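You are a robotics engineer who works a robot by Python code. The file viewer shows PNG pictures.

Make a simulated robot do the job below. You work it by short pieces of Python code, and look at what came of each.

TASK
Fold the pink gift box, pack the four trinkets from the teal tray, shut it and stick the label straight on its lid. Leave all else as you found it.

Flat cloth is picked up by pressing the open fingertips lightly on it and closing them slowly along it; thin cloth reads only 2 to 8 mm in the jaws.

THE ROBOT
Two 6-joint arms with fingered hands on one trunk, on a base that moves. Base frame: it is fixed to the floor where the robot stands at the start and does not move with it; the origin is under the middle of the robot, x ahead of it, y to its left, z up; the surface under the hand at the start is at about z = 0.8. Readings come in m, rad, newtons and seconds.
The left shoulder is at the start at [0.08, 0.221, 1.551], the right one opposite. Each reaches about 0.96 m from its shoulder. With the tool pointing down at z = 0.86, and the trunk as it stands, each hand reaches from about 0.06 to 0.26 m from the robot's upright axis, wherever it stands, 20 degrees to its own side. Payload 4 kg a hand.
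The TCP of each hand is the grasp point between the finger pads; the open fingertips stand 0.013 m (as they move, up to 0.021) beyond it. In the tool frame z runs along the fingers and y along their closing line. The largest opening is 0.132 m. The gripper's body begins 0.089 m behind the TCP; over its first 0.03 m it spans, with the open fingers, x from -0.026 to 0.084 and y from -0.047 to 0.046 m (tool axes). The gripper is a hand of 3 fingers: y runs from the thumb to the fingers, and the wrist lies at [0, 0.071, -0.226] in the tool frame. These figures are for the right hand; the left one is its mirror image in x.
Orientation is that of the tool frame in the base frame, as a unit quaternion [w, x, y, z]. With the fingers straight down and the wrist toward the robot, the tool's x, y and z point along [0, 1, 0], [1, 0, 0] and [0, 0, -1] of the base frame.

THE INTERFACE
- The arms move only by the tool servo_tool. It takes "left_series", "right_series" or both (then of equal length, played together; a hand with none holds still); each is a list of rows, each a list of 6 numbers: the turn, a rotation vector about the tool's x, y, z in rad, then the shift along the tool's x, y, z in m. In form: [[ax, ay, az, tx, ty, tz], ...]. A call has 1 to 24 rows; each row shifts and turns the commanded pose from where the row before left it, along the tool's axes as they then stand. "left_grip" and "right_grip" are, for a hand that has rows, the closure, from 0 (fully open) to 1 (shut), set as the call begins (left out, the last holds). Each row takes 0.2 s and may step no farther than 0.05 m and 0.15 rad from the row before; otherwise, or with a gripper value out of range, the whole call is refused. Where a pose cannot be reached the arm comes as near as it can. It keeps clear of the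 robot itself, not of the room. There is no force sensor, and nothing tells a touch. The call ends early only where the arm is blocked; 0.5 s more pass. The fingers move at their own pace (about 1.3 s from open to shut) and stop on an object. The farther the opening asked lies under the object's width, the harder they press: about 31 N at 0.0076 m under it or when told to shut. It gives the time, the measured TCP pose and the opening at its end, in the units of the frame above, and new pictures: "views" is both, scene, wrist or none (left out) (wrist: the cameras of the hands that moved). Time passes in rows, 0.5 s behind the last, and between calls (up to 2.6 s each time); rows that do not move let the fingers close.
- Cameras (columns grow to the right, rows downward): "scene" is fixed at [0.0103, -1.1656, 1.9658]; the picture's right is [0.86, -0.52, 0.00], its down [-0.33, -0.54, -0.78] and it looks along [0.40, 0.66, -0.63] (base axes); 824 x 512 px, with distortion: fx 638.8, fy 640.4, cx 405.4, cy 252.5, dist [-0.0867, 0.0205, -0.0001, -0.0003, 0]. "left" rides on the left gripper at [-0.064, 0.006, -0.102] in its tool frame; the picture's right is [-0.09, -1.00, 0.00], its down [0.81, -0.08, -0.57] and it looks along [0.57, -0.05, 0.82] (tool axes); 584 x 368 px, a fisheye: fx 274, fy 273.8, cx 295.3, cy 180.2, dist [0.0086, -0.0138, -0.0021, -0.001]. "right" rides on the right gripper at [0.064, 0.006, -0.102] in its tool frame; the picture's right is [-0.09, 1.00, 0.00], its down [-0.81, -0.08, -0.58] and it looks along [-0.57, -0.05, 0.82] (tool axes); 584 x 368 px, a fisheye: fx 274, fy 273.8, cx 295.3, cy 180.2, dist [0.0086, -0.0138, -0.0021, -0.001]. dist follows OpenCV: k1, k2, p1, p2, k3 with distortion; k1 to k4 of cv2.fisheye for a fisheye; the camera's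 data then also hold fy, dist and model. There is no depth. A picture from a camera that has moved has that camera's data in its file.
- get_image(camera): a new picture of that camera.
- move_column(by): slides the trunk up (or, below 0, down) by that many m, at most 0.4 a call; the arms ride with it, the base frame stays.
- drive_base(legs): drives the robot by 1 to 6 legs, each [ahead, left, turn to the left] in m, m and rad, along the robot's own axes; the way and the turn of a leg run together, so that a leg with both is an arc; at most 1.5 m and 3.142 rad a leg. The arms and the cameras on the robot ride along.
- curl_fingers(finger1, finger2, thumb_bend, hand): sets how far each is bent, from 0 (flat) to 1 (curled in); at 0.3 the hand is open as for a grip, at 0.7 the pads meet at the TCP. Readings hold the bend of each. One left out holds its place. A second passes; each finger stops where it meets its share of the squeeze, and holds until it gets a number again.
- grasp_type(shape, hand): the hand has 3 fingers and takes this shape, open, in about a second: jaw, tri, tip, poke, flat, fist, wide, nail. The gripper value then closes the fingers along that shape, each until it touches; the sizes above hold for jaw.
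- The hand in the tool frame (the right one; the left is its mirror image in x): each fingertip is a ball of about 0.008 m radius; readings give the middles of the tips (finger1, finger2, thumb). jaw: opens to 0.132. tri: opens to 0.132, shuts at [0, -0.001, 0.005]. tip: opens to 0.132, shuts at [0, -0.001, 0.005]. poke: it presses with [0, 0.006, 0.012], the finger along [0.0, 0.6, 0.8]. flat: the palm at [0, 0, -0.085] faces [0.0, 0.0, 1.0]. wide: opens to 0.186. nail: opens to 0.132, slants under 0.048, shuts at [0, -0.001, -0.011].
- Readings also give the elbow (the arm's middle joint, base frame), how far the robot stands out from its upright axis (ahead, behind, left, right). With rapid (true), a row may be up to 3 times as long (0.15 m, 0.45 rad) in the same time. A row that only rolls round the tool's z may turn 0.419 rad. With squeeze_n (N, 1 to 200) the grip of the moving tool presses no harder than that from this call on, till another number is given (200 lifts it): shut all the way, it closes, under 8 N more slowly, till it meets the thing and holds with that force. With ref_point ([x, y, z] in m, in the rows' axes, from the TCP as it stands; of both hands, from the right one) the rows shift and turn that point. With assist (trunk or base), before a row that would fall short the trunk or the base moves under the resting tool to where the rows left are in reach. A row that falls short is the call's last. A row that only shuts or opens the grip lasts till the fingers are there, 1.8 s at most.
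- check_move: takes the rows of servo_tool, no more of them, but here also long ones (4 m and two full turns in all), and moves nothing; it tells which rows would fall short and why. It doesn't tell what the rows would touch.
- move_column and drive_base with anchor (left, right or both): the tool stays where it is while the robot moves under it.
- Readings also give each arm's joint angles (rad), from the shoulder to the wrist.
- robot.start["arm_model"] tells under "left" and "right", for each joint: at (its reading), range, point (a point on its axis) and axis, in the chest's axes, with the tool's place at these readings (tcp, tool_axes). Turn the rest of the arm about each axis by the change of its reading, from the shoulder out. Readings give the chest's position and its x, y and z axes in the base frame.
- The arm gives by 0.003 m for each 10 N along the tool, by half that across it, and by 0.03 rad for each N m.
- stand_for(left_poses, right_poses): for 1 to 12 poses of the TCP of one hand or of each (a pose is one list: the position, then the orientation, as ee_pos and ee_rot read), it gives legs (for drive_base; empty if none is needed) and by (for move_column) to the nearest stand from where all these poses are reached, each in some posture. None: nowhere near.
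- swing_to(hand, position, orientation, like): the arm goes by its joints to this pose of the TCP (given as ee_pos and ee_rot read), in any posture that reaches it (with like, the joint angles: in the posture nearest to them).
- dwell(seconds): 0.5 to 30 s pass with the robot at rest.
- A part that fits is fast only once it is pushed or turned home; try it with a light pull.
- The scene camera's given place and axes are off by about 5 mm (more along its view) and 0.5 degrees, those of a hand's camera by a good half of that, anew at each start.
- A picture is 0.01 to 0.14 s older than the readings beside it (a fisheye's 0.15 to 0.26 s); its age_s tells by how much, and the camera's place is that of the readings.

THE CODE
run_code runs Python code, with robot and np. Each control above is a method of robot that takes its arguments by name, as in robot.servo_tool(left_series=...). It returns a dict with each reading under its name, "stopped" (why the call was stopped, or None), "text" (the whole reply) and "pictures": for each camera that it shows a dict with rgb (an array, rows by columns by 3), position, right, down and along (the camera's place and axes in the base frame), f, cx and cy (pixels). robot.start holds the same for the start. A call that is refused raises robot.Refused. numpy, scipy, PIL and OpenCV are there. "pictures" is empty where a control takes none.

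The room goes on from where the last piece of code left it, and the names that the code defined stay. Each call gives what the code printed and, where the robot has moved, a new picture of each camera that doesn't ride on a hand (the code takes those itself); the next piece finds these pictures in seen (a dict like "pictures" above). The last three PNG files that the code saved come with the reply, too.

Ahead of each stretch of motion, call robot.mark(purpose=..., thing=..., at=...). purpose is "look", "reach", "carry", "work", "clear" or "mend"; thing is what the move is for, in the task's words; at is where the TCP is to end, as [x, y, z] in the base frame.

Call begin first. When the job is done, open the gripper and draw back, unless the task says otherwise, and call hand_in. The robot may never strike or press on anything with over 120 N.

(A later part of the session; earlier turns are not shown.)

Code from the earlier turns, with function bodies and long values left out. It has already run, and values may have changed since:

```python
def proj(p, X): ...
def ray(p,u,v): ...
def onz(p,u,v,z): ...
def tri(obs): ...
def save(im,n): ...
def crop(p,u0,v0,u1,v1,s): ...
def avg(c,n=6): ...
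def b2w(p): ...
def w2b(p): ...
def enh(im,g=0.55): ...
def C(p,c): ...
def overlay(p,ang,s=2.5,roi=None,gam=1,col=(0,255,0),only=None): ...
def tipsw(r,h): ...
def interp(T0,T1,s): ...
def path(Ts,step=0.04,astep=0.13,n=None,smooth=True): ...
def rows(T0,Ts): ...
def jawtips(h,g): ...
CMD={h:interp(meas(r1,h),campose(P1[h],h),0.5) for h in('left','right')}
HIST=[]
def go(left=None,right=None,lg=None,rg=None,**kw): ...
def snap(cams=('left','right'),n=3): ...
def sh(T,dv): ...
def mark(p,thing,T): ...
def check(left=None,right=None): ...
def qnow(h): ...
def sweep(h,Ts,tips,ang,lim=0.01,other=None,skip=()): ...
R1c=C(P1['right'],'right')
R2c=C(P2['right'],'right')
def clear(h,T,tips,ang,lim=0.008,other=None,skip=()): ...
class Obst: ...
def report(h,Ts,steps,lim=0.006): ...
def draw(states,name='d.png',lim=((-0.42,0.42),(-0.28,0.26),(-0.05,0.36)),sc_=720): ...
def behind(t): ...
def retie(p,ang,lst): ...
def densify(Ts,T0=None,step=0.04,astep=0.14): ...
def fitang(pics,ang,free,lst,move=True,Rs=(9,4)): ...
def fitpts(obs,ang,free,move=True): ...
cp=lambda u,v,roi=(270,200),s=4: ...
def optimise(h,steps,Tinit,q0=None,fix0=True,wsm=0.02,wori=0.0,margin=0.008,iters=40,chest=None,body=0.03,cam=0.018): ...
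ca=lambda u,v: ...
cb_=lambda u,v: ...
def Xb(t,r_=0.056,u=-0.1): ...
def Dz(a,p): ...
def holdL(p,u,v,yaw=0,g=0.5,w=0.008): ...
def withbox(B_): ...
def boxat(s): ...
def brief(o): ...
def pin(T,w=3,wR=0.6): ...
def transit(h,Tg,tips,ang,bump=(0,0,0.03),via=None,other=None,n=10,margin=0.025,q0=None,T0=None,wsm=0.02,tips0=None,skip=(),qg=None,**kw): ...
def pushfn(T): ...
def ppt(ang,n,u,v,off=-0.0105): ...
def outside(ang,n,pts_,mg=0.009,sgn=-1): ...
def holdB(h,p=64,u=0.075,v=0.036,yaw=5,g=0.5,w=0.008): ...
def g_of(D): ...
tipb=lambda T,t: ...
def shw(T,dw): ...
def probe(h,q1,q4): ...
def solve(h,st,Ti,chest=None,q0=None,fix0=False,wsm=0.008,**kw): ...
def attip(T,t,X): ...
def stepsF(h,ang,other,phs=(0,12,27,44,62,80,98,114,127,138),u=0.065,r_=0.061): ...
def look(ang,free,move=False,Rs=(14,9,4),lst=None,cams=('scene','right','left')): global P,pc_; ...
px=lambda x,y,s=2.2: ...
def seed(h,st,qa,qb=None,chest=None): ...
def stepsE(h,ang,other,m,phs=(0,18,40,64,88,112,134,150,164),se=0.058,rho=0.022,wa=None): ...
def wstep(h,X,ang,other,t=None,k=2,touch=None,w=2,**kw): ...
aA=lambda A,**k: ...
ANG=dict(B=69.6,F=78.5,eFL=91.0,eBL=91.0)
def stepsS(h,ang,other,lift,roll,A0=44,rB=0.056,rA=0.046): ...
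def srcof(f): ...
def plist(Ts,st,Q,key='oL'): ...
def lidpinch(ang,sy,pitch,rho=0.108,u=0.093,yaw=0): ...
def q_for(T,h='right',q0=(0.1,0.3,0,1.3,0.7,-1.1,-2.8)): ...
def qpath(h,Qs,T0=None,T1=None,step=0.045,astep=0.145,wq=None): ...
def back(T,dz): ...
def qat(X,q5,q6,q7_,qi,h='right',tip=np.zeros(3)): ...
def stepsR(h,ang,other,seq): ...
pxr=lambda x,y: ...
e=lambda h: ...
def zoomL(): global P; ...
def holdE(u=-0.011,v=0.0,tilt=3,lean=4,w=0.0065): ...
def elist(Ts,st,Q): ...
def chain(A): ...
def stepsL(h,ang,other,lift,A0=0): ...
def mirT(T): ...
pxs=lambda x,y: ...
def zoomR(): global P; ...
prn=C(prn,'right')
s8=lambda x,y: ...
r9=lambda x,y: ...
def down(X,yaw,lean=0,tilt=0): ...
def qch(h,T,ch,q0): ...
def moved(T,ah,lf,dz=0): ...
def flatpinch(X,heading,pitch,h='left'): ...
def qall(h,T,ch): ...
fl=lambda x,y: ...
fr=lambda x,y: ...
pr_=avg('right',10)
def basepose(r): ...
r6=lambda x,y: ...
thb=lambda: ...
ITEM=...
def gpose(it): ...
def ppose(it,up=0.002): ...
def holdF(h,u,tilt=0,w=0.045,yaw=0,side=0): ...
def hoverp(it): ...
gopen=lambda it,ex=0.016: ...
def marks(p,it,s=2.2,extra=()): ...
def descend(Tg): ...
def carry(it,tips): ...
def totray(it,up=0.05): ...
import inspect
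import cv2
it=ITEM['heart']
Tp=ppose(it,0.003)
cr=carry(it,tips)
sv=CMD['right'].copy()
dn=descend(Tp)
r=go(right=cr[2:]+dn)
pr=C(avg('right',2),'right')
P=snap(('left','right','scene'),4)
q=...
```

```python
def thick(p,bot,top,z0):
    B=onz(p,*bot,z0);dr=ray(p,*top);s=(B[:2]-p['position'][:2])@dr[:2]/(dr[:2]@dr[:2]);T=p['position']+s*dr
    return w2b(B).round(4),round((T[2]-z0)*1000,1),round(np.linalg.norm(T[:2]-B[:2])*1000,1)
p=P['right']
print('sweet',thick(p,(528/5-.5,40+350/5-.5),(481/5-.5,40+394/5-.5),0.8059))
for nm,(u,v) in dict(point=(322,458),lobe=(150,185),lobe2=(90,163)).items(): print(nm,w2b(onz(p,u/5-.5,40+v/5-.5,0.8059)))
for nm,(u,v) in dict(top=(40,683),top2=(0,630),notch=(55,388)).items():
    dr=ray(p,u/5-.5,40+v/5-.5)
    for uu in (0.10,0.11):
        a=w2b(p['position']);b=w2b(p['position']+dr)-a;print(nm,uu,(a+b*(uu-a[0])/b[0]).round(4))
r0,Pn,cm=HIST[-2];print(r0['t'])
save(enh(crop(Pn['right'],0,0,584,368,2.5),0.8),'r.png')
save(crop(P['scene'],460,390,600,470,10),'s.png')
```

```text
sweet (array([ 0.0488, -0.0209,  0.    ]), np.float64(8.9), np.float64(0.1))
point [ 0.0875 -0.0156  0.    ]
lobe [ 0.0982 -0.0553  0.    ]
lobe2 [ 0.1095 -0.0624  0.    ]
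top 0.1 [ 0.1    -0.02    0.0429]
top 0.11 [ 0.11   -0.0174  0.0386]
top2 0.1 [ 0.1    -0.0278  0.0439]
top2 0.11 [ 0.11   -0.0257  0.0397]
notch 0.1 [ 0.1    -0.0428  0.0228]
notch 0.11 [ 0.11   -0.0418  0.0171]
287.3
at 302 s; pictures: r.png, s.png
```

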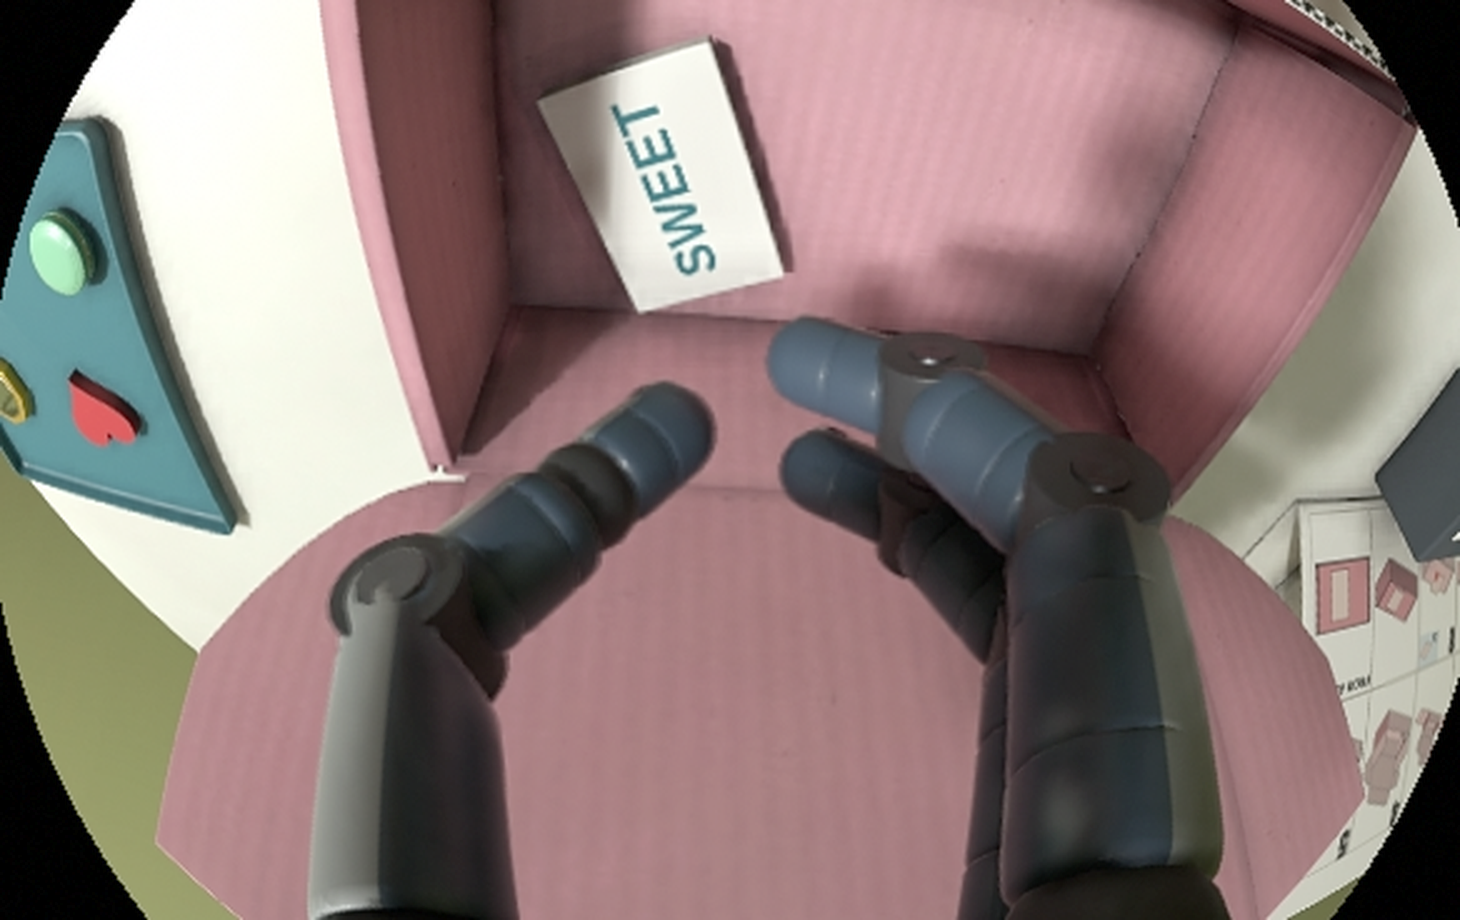

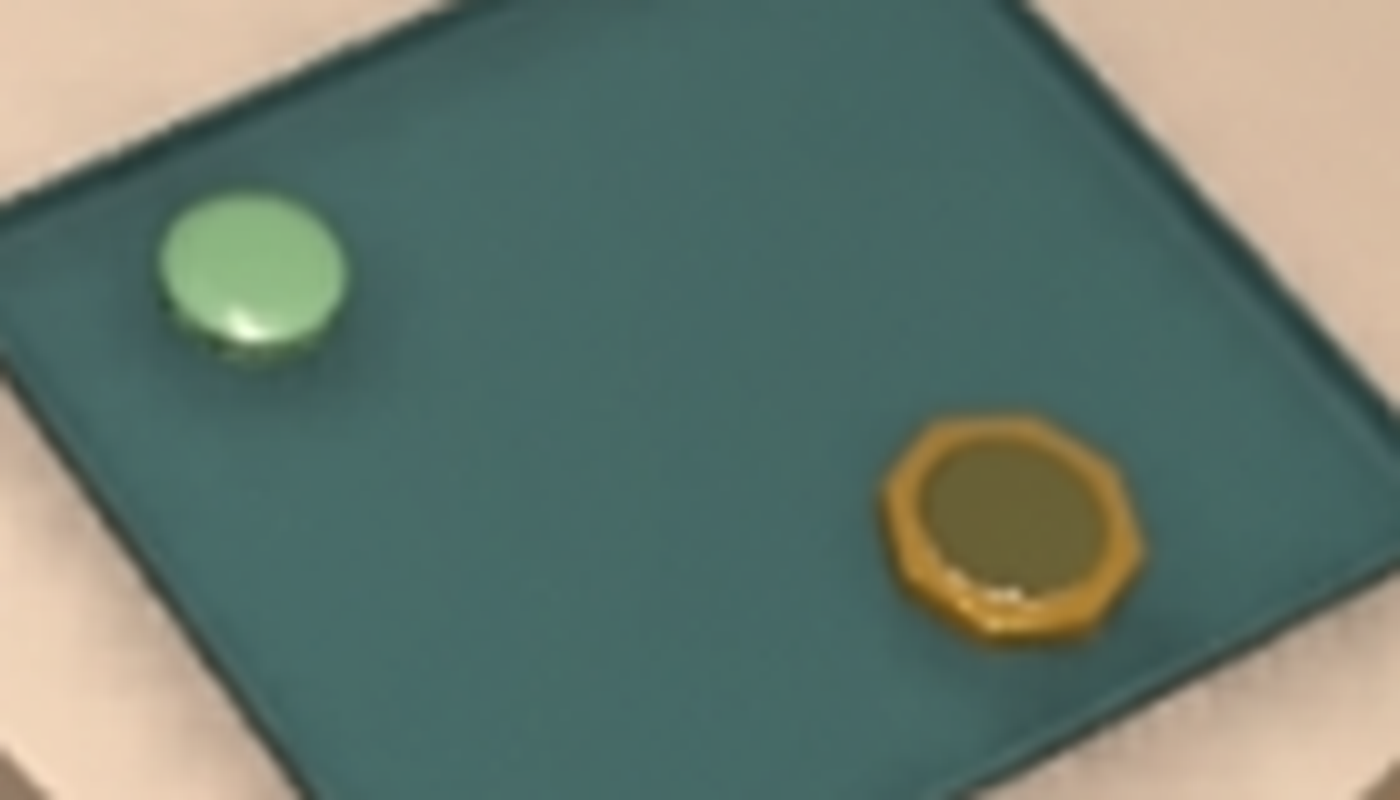

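```python
for i,(r0,Pn,cm) in enumerate(HIST):
    if r0.get('right_shape')!='jaw' or r0.get('left_shape')!='jaw': print(i,r0['t'],r0.get('left_shape'),r0.get('left_finger_gap'),r0.get('right_shape'),r0.get('right_finger_gap'),r0['left_fingertips'],r0['right_fingertips'])
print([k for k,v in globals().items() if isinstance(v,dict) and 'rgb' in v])
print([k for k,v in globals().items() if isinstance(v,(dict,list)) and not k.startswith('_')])
```

```text
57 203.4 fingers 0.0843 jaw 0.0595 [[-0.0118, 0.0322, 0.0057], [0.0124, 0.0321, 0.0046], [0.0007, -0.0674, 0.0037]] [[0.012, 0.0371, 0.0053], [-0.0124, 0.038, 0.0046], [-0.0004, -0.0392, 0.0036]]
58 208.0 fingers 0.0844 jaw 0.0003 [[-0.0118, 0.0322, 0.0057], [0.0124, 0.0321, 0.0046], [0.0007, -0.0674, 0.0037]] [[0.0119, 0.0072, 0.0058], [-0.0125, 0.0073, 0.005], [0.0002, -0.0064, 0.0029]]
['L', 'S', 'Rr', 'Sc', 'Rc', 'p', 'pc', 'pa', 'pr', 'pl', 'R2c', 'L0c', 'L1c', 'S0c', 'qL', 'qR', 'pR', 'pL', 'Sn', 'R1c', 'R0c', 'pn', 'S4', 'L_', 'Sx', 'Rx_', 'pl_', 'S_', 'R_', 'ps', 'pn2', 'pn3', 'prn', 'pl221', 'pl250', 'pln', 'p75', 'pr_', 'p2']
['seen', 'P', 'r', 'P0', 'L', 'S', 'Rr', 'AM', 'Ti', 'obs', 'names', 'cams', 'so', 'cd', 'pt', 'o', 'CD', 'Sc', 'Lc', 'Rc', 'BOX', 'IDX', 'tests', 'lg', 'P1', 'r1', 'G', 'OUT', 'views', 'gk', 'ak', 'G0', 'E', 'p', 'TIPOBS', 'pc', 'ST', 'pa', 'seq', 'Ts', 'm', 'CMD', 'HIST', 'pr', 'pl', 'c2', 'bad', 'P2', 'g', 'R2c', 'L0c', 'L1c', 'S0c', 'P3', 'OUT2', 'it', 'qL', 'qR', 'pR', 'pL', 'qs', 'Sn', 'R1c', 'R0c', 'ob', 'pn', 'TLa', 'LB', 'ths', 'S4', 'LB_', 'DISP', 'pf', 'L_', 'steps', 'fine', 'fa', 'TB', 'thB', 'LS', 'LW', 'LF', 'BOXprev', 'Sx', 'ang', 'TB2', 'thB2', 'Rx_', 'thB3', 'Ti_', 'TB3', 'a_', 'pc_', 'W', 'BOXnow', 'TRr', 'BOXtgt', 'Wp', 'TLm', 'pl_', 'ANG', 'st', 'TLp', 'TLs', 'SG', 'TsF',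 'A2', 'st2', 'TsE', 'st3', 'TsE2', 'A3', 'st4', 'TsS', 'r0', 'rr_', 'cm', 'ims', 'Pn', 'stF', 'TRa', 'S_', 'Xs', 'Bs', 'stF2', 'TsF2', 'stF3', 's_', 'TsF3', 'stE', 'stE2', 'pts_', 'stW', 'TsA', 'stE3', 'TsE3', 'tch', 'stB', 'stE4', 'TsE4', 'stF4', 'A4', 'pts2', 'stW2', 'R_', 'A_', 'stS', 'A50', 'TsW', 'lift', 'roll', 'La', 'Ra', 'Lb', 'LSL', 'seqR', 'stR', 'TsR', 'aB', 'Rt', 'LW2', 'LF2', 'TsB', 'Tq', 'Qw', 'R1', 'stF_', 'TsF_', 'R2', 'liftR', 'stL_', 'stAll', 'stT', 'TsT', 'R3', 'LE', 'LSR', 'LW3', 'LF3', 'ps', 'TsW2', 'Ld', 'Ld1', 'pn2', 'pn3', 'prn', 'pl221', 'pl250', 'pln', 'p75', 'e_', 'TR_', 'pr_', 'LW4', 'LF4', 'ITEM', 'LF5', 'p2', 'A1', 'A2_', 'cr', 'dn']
at 302 s; pictures: none, as the robot has not moved
```

```python
ks=['pn','pn2','pn3','prn','pln','pa','R2c','R1c','R0c','pR','pL','pr_']
ims=[]
for k in ks:
    a=globals()[k]['rgb'];a=cv2.resize(a,(584,368)).copy();cv2.putText(a,k,(10,30),0,1,(255,255,0),2);ims.append(a)
save(np.vstack([np.hstack(ims[i:i+3]) for i in range(0,12,3)]),'m.png')
```

```text
at 302 s; pictures: m.png
```

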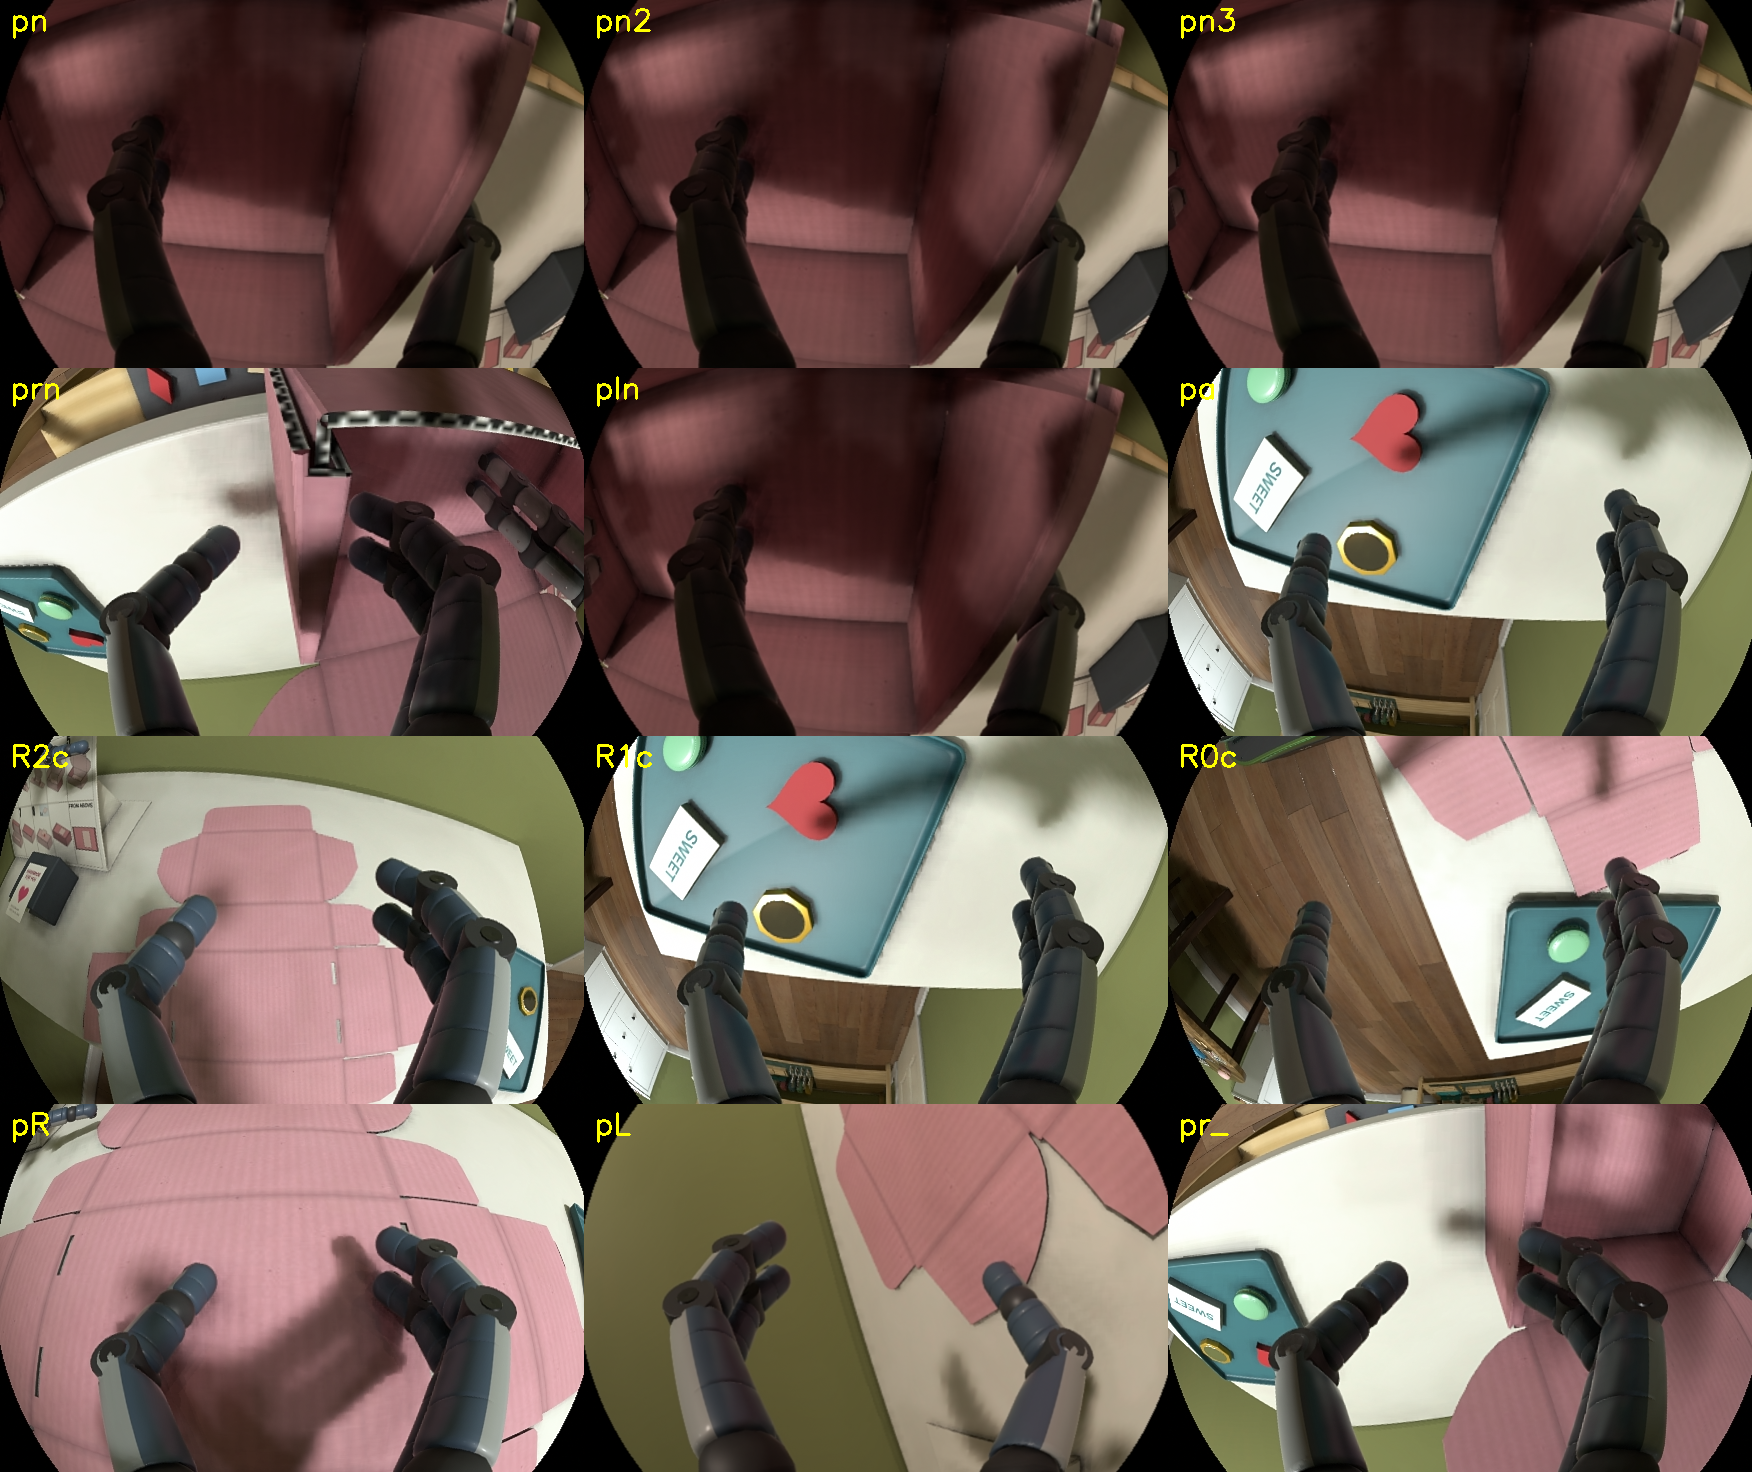

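```python
Xm=np.array([0.718,-0.6614,0.81]);ims=[]
c_=[('R1c',R1c),('pr_',pr_),('prn',prn),('R2c',R2c)]+[('H%d'%i,C(HIST[i][1]['right'],'right')) for i in range(len(HIST)) if 'right' in HIST[i][1]]
sc=[]
for k,p in c_:
    m=proj(p,Xm[None])[0];dd=np.linalg.norm(Xm-p['position'])
    if 25<m[0]<560 and 25<m[1]<345 and np.hypot(m[0]-295,m[1]-180)<290:
        el=np.degrees(np.arcsin((p['position'][2]-0.81)/dd));sc.append((dd/np.cos(np.radians(el)),k,p,m,dd,el))
sc.sort(key=lambda a:a[0])
for s,k,p,m,dd,el in sc[:8]:
    u,v=m.round().astype(int);u0,v0=max(0,u-40),max(0,v-40);u0=min(u0,504);v0=min(v0,288)
    a=enh(crop(p,u0,v0,u0+80,v0+80,6),0.7).copy();cv2.putText(a,'%s %.2f %d'%(k,dd,el),(10,30),0,1,(255,255,0),2);ims.append(a);print(k,u0,v0)
while len(ims)<8: ims.append(ims[-1]*0)
save(np.vstack([np.hstack(ims[:4]),np.hstack(ims[4:])]),'m.png')
```

```text
H25 501 31
H24 501 30
R1c 158 139
H26 498 26
H81 0 177
H71 315 288
H76 0 254
H80 5 210
at 302 s; pictures: m.png
```

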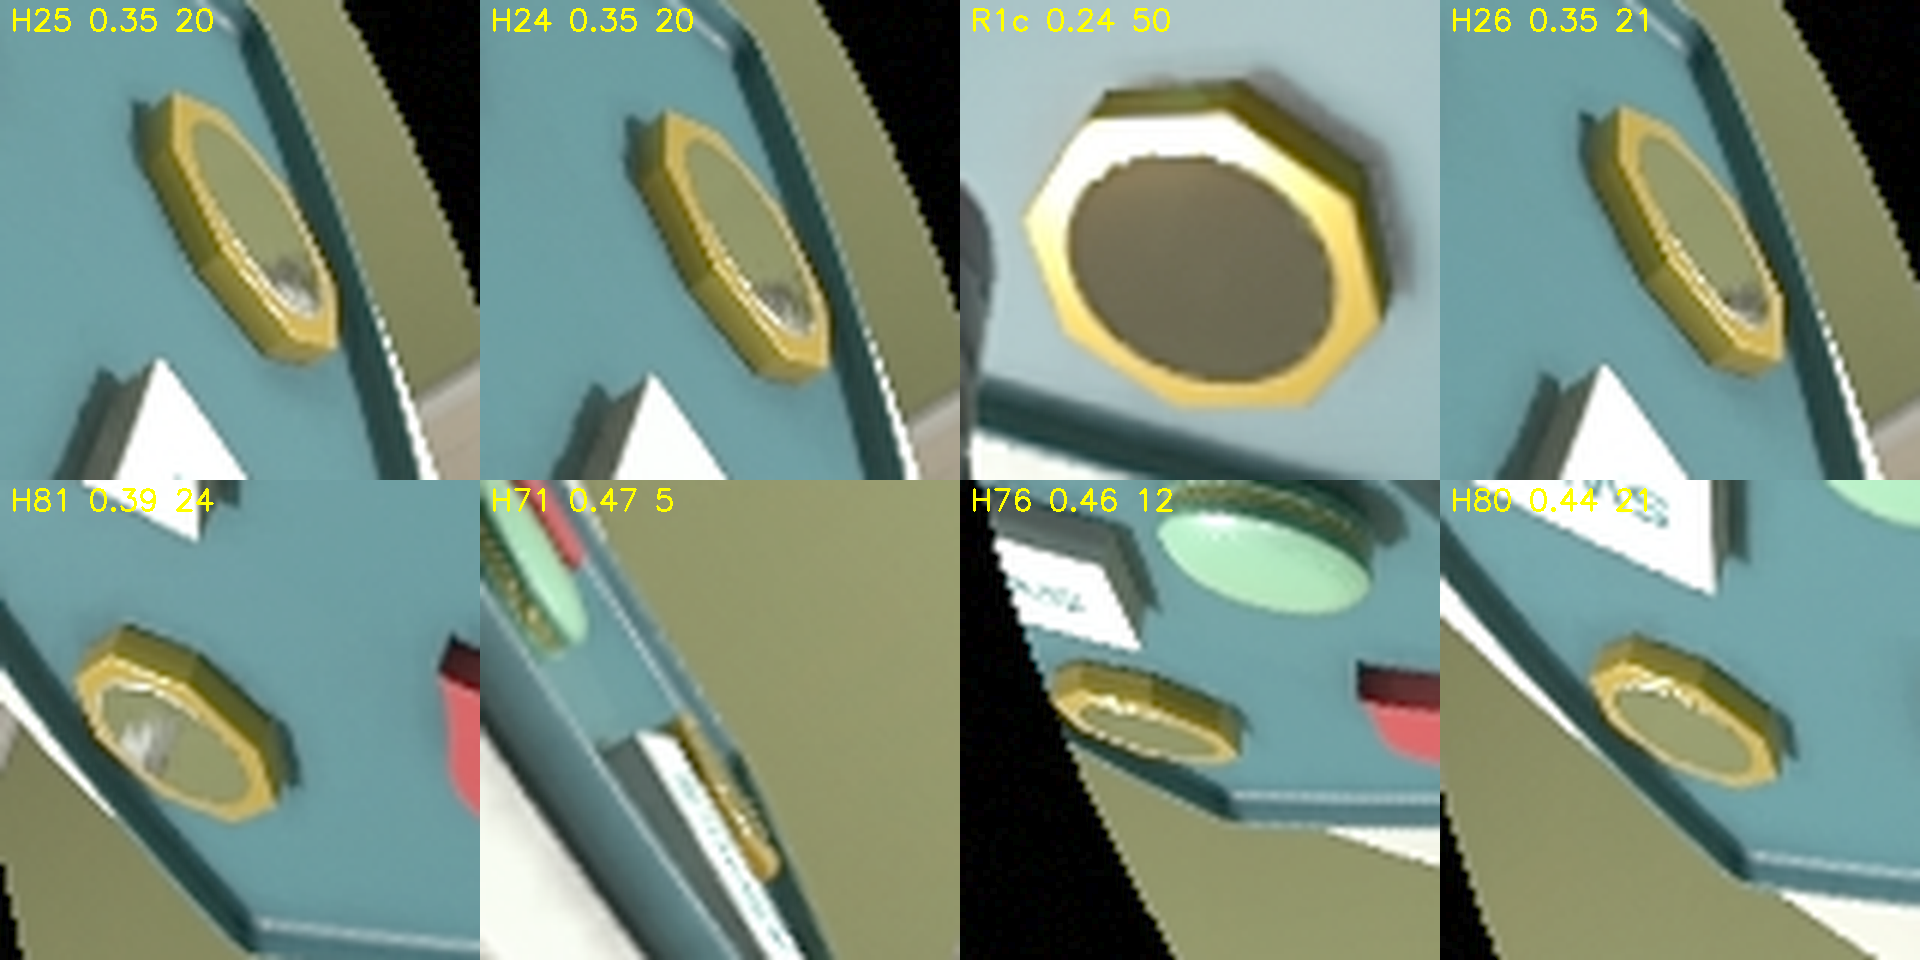

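```python
gH=g_of(0.076);tp=jawtips('right',gH);print(tp)
def f1at(X,lean=0,tilt=0):
    T=down([0,0,0],thb()+90,lean,tilt);T[:3,3]=b2w(X)-T[:3,:3]@tp[0];return T
Th=f1at([0.097,-0.030,0.092]);T0=CMD['right']
W1=sh(interp(T0,Th,0.1),[0,0,0]);W1[:3,3]=b2w([-0.025,0.012,0.06]);W2=interp(T0,Th,0.6);W2[:3,3]=b2w([0.04,-0.005,0.103])
pa_=path([T0,W1,W2,Th],step=0.04)
print(len(pa_),brief(sweep('right',pa_,tp,ANG,0.02)))
for X in ([0.097,-0.030,0.092],[0.103,-0.03,0.055],[0.08,-0.03,0.055]):
    T=f1at(X);print(X,brief(clear('right',T,tp,ANG,0.02)),q_for(T,'right',[-0.4,0.2,1.6,-0.7,-1.6,-1.4]))
check(right=pa_)
```

```text
[[ 0.012   0.0375  0.005 ]
 [-0.012   0.0375  0.005 ]
 [ 0.     -0.0385  0.004 ]]
6 lid:knob=18@0 oR:th_tip=18@4 sR:f1_tip=15@5 eFR:f1_tip=19@5 iR:f1_tip=15@5
[0.097, -0.03, 0.092] eFR:f1_tip=19@None sR:f1_tip=15@None iR:f1_tip=15@None (array([-0.392 ,  0.2147,  1.5424, -0.6892, -1.9908, -1.3431]), np.float64(1.6073253839010704e-12))
[0.103, -0.03, 0.055] eFR:f1_tip=3@None eBR:f2_tip=8@None oR:f1_tip=9@None sR:f1_2=9@None iR:f1_tip=2@None (array([-0.3802,  0.2059,  1.4465, -0.6653, -1.9018, -1.2824]), np.float64(3.075872889723996e-12))
[0.08, -0.03, 0.055] clear (array([-0.4249,  0.2343,  1.4085, -0.6542, -1.9216, -1.2388]), np.float64(6.946110353567292e-12))
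right hand would fall short: row 4 (row 4: joint 5 at its end (1 is at the shoulder); short by 0.036 m and 0.017 rad; another posture of the arm reaches the last pose; with assist the robot looks for a place from which the rows are in reach)
right fingertips at the last pose, as now bent (base frame): [[0.534, -0.34, 0.899], [0.558, -0.338, 0.899], [0.547, -0.347, 0.901]]
at 304 s; pictures: scene
```

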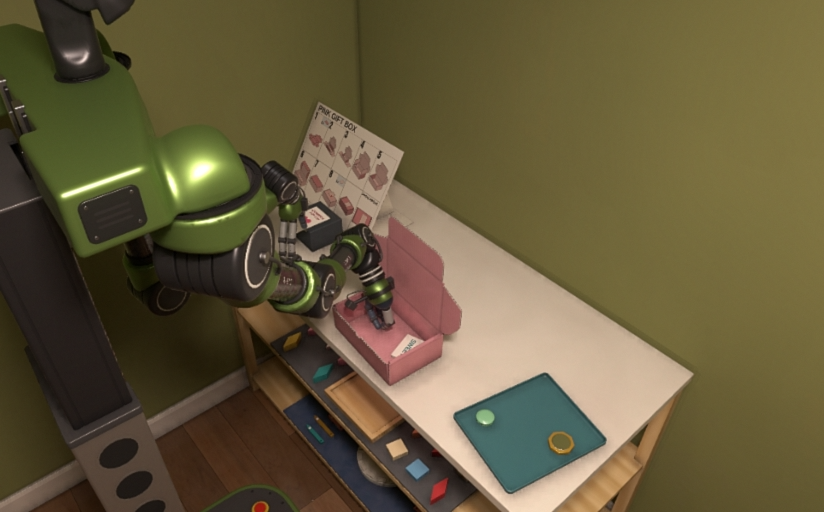

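```python
def f1at(X,lean=-12,tilt=0,yw=4):
    T=down([0,0,0],thb()+90+yw,lean,tilt);T[:3,3]=b2w(X)-T[:3,:3]@tp[0];return T
Th=f1at([0.097,-0.030,0.088]);T0=CMD['right']
W1=interp(T0,hoverp(it),0.6);W1[:3,3]=b2w([-0.025,0.012,0.06]);W2=hoverp(it);W2[:3,3]=b2w([0.04,-0.003,0.101])
pa_=path([T0,W1,W2,Th],step=0.04)
print(len(pa_),brief(sweep('right',pa_,tp,ANG,0.02)))
q=qnow('right') if len(inspect.signature(qnow).parameters) else None
for T in pa_: q,er=q_for(T,'right',q);print(q.round(2))
txt=robot.check_move(right_series=rows(CMD['right'],pa_))['text'];print(txt)
if txt.startswith('every'):
    mark('mend','red heart trinket leaning on the wall',Th)
    r=go(right=pa_,rg=gH,squeeze_n=10)
    P=snap(('right','scene'),3);save(enh(crop(P['right'],0,0,584,368,2.5),0.7),'r.png')
```

```text
6 sR:f1_tip=13@5 iR:f1_tip=13@5 oR:th_tip=16@4 eFR:f1_tip=16@5
[-0.67  0.46  1.05 -0.65 -1.79 -0.93]
[-0.66  0.35  1.28 -0.7  -1.82 -1.05]
[-0.62  0.25  1.48 -0.74 -1.83 -1.16]
[-0.57  0.18  1.58 -0.75 -1.82 -1.21]
[-0.51  0.13  1.64 -0.74 -1.84 -1.23]
[-0.44  0.09  1.68 -0.74 -1.83 -1.25]
every row is in reach
right fingertips at the last pose, as now bent (base frame): [[0.537, -0.34, 0.895], [0.56, -0.336, 0.9], [0.549, -0.346, 0.899]]
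right t 308.2 tcp [ 0.1328 -0.0139  0.0973] err mm [-0.9  2.8  1.9] deg [ 0.2 -0.1  0.2] gap 0.0581 q [-0.44  0.09  1.68 -0.74 -1.83 -1.26] 
   tips tool [[11.3, 37.0, 5.0], [-12.4, 36.7, 6.6], [-0.2, -38.1, 3.8]] box [[96.6, -26.6, 89.9], [95.2, -3.1, 93.4], [170.7, -10.2, 93.7]]
at 308 s; pictures: scene, r.png
```

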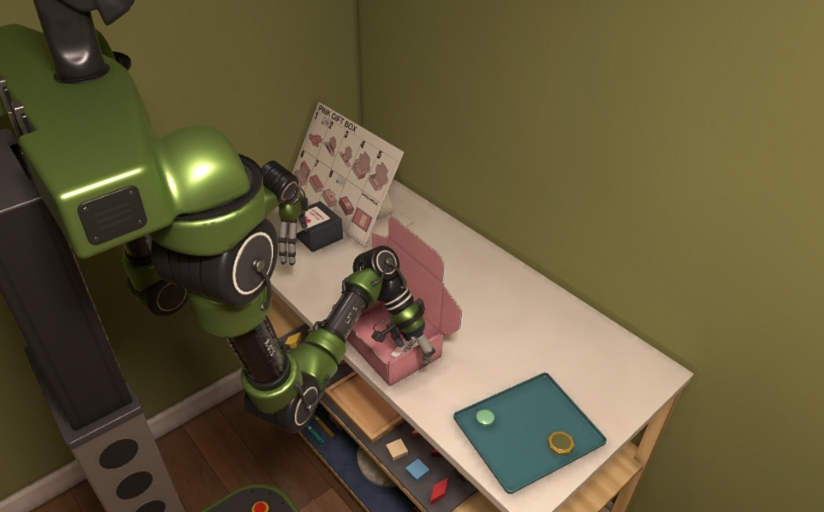

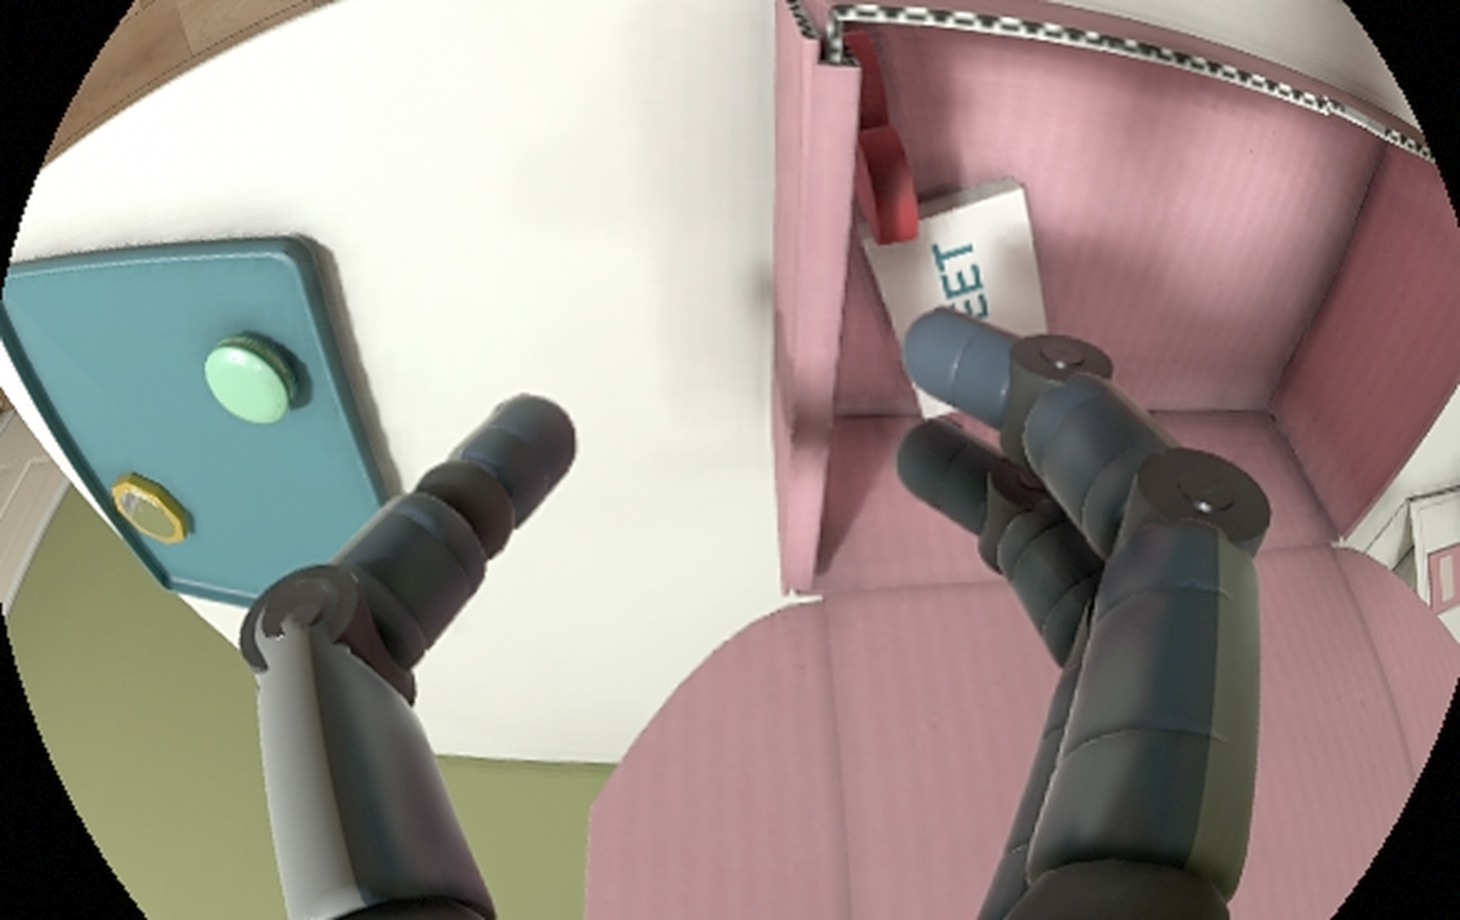

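```python
pA=C(HIST[-2][1]['right'],'right');pB=P['right']
imB=enh(crop(pB,320,0,400,120,10),0.6).copy();imA=enh(crop(pA,0,70,80,190,10),0.6).copy()
for im in(imA,imB):
    for x in range(0,800,100): cv2.line(im,(x,0),(x,12),(255,255,0),1)
    for y in range(0,1200,100): cv2.line(im,(0,y),(12,y),(255,255,0),1)
save(np.hstack([imA,imB]),'m.png')
```

```text
at 308 s; pictures: m.png
```

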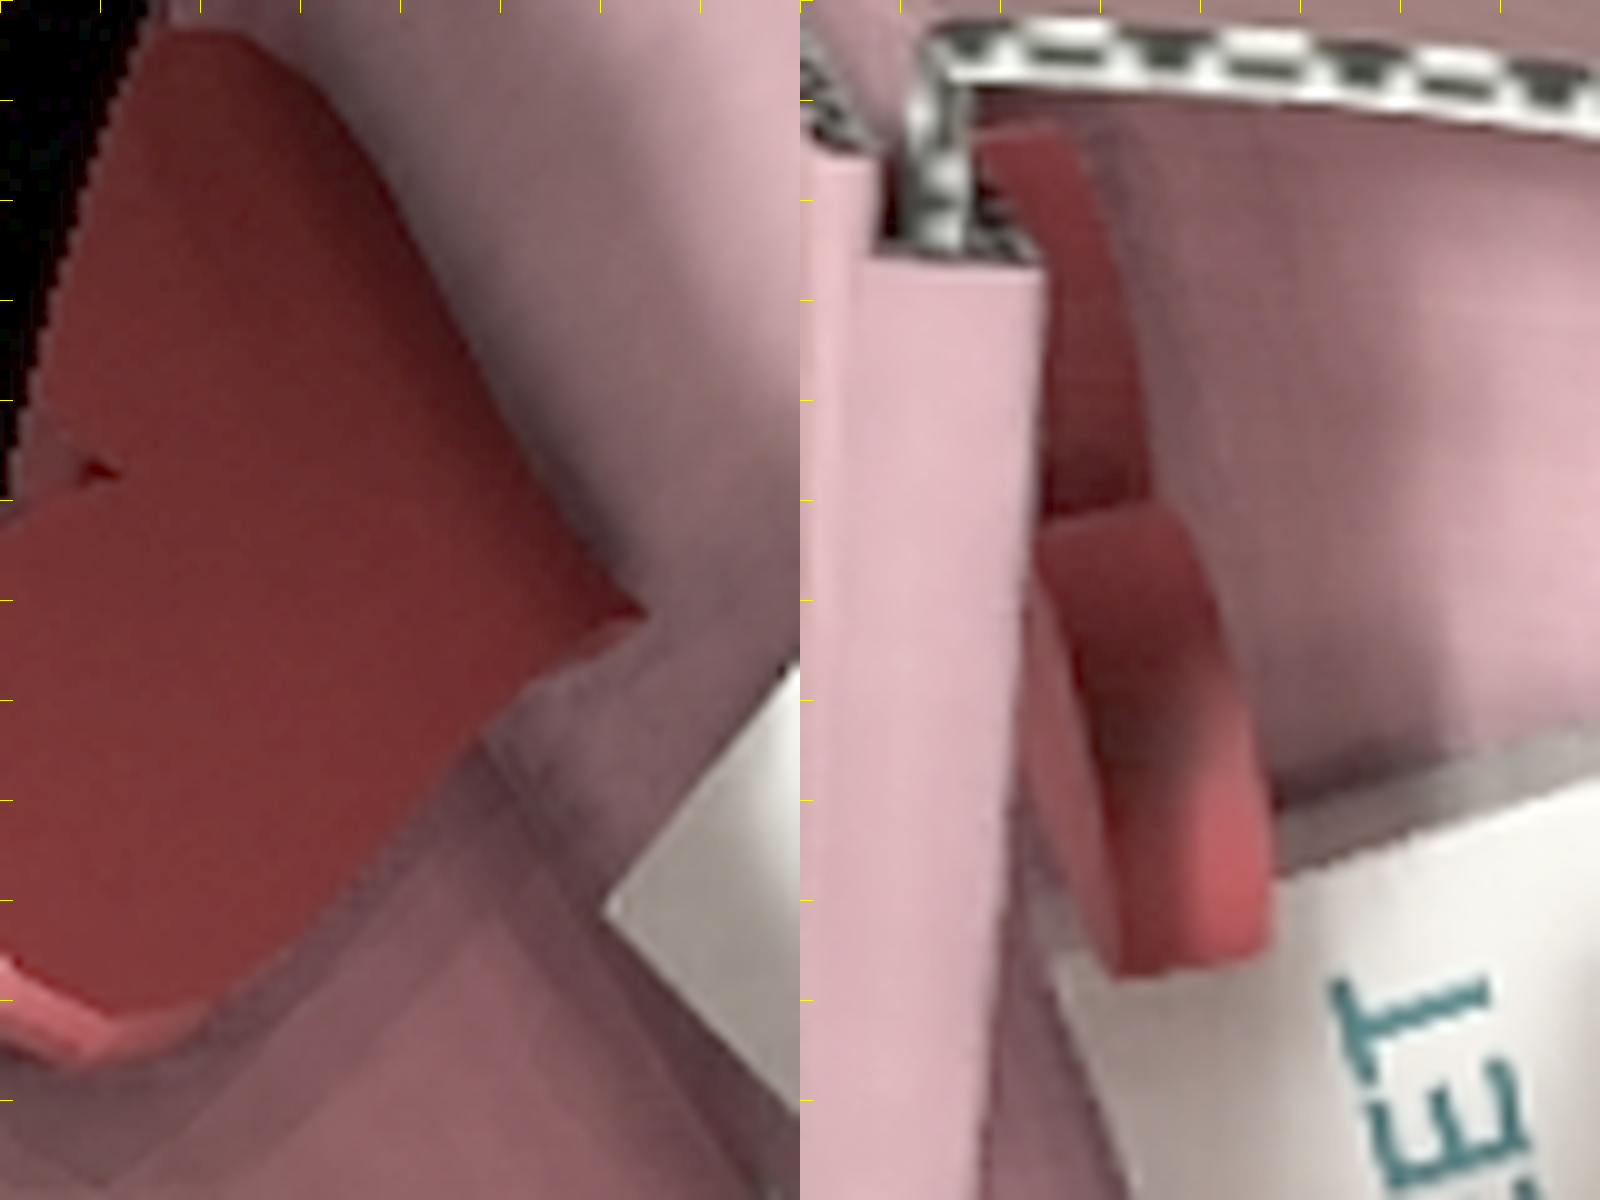

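```python
for a in((13,171.8),(20,170),(6,168.5)):
    X,er=tri([(pA,a[0]-.5,a[1]-.5),(pB,366.3,94.0)]);print(w2b(X),np.array(er)*1000)
X,er=tri([(pA,11.5,117),(pB,354.6,49.5)]);print('notch',w2b(X),np.array(er)*1000)
for w in(0.04,0.045,0.05): print(w,w2b(onz(pB,351,97.3,0.8059+w)),w2b(onz(pB,366.3,94,0.8059+w)))
print('wall top inner',w2b(onz(pB,343.7,27,0.8059+0.0775)),w2b(onz(pB,337.7,110,0.8059+0.0775)))
im=crop(pB,0,0,584,368,2.5)
print(w2b(pB['position']))
```

```text
[ 0.0913 -0.0223  0.0421] [0.7483 0.7483]
[ 0.0901 -0.0202  0.0383] [0.7875 0.7875]
[ 0.0924 -0.0254  0.0449] [0.4888 0.4888]
notch [ 0.0968 -0.0433  0.0238] [0.5299 0.5299]
0.04 [ 0.0998 -0.0195  0.04  ] [ 0.0908 -0.022   0.04  ]
0.045 [ 0.101  -0.0224  0.045 ] [ 0.0923 -0.0248  0.045 ]
0.05 [ 0.1022 -0.0253  0.05  ] [ 0.0939 -0.0276  0.05  ]
wall top inner [ 0.1144 -0.0723  0.0775] [ 0.1142 -0.0345  0.0775]
[ 0.1336 -0.0998  0.1794]
at 308 s; pictures: none, as the robot has not moved
```

```python
Ts=[f1at(X) for X in([0.1025,-0.0305,0.068],[0.104,-0.0305,0.056],[0.104,-0.0305,0.0528],[0.099,-0.0315,0.0528],[0.092,-0.033,0.0528],[0.083,-0.035,0.053])]
print(brief(sweep('right',Ts,tp,ANG,0.02)))
mark('mend','red heart trinket: lay it flat',Ts[-1])
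r=go(right=Ts)
P=snap(('right','scene'),3);save(enh(crop(P['right'],0,0,584,368,2.5),0.7),'r.png')
```

```text
eFR:f1_tip=2@1 eBR:f2_tip=9@2 oR:f1_tip=8@1 sR:f1_2=5@0 iR:f1_tip=1@1
right t 310.0 tcp [ 0.1189 -0.021   0.062 ] err mm [-0.8  0.7  1.6] deg [ 0.2 -0.2  0.1] gap 0.0581 q [-0.48  0.09  1.58 -0.73 -1.78 -1.16] 
   tips tool [[11.3, 37.0, 5.0], [-12.4, 36.7, 6.6], [-0.2, -38.1, 3.8]] box [[82.7, -33.6, 54.6], [81.3, -10.1, 58.0], [156.8, -17.3, 58.5]]
at 310 s; pictures: scene, r.png
```

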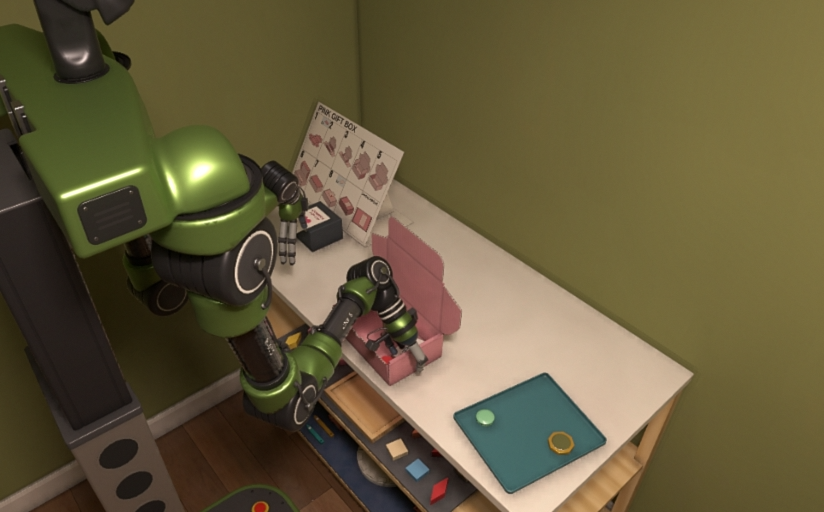

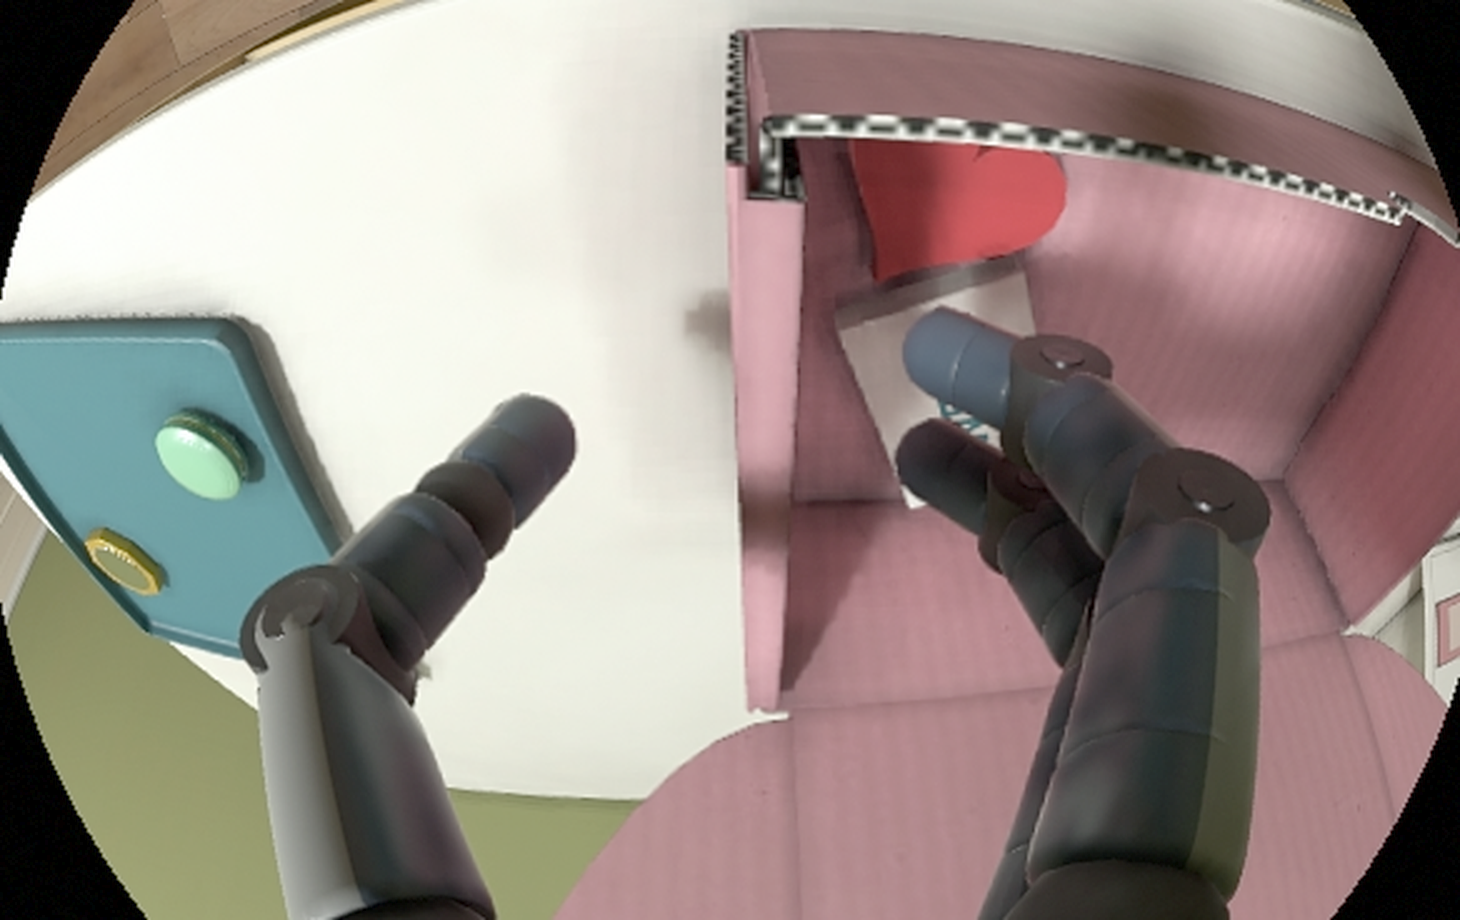

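```python
pB=P['right']
print([w2b(onz(pB,u/2.5,v/2.5,0.8139)).round(4) for u,v in((878,280),(851,150),(1066,190),(975,158))])
it=ITEM['mirror'];it.update(to=(-0.032,0.014),pl=-6,pyaw=92,z=0.8125)
def gpose(it): return down([*it['X'],it['z']],it['yaw'],it['lean'],it.get('tilt',0))
it['tilt']=-1.0
T0=CMD['right'];Th=back(gpose(it),0.045);print(w2b(Th[:3,3]))
W1=sh(T0,[0.004,0.003,0.04]);W2=interp(T0,Th,0.35);W2[:3,3]=b2w([0.20,0.0,0.112]);W3=interp(T0,Th,0.8);W3[:3,3]=b2w([0.39,0.105,0.085])
pa_=path([T0,W1,W2,W3,Th],step=0.044,astep=0.13)
print(len(pa_),brief(sweep('right',pa_,jawtips('right',gopen(it,0.011)),ANG,0.02)))
q=qnow('right')
for T in pa_+[gpose(it)]: q,er=q_for(T,'right',q);print(q.round(2))
txt=robot.check_move(right_series=rows(CMD['right'],pa_+[gpose(it)]))['text'];print(txt)
```

```text
[array([ 0.0847, -0.0187,  0.008 ]), array([ 0.0939, -0.0519,  0.008 ]), array([ 0.0424, -0.0457,  0.008 ]), array([ 0.0663, -0.0516,  0.008 ])]
[0.4658 0.1267 0.0566]
10 oR:f1_tip=19@1 sR:f1_tip=19@1
[-0.46  0.1   1.69 -0.75 -1.86 -1.25]
[-0.37  0.1   1.72 -0.74 -1.84 -1.38]
[-0.25  0.1   1.73 -0.73 -1.78 -1.51]
[-0.15  0.13  1.69 -0.71 -1.72 -1.6 ]
[-0.06  0.19  1.61 -0.69 -1.65 -1.67]
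[ 0.03  0.25  1.51 -0.68 -1.58 -1.72]
[ 0.1   0.32  1.39 -0.66 -1.5  -1.77]
[ 0.17  0.39  1.26 -0.65 -1.43 -1.81]
[ 0.23  0.47  1.11 -0.65 -1.34 -1.84]
[ 0.3   0.56  0.92 -0.65 -1.23 -1.85]
[ 0.29  0.62  0.67 -0.71 -1.08 -1.72]
every row is in reach
right fingertips at the last pose, as now bent (base frame): [[0.697, -0.628, 0.813], [0.721, -0.621, 0.812], [0.729, -0.697, 0.813]]
at 310 s; pictures: scene
```

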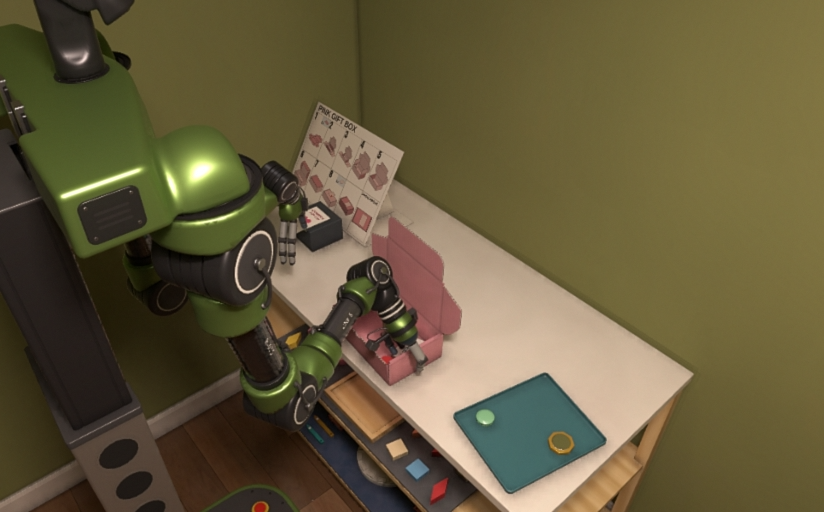

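```python
mark('reach',it['nm'],Th)
r=go(right=pa_,rg=gopen(it,0.011))
pr=C(avg('right',3),'right');save(marks(pr,it,3),'r.png')
```

```text
right t 313.3 tcp [0.4644 0.1283 0.0571] err mm [-1.4  1.6  0.5] deg [ 0.1 -0.1  0.2] gap 0.0622 q [ 0.3   0.56  0.91 -0.65 -1.22 -1.84] 
   tips tool [[11.4, 38.7, 5.1], [-11.8, 39.2, 5.2], [-0.3, -40.0, 3.7]] box [[428.3, 110.1, 52.6], [423.7, 132.8, 52.5], [503.7, 135.8, 52.8]]
at 313 s; pictures: scene, r.png
```

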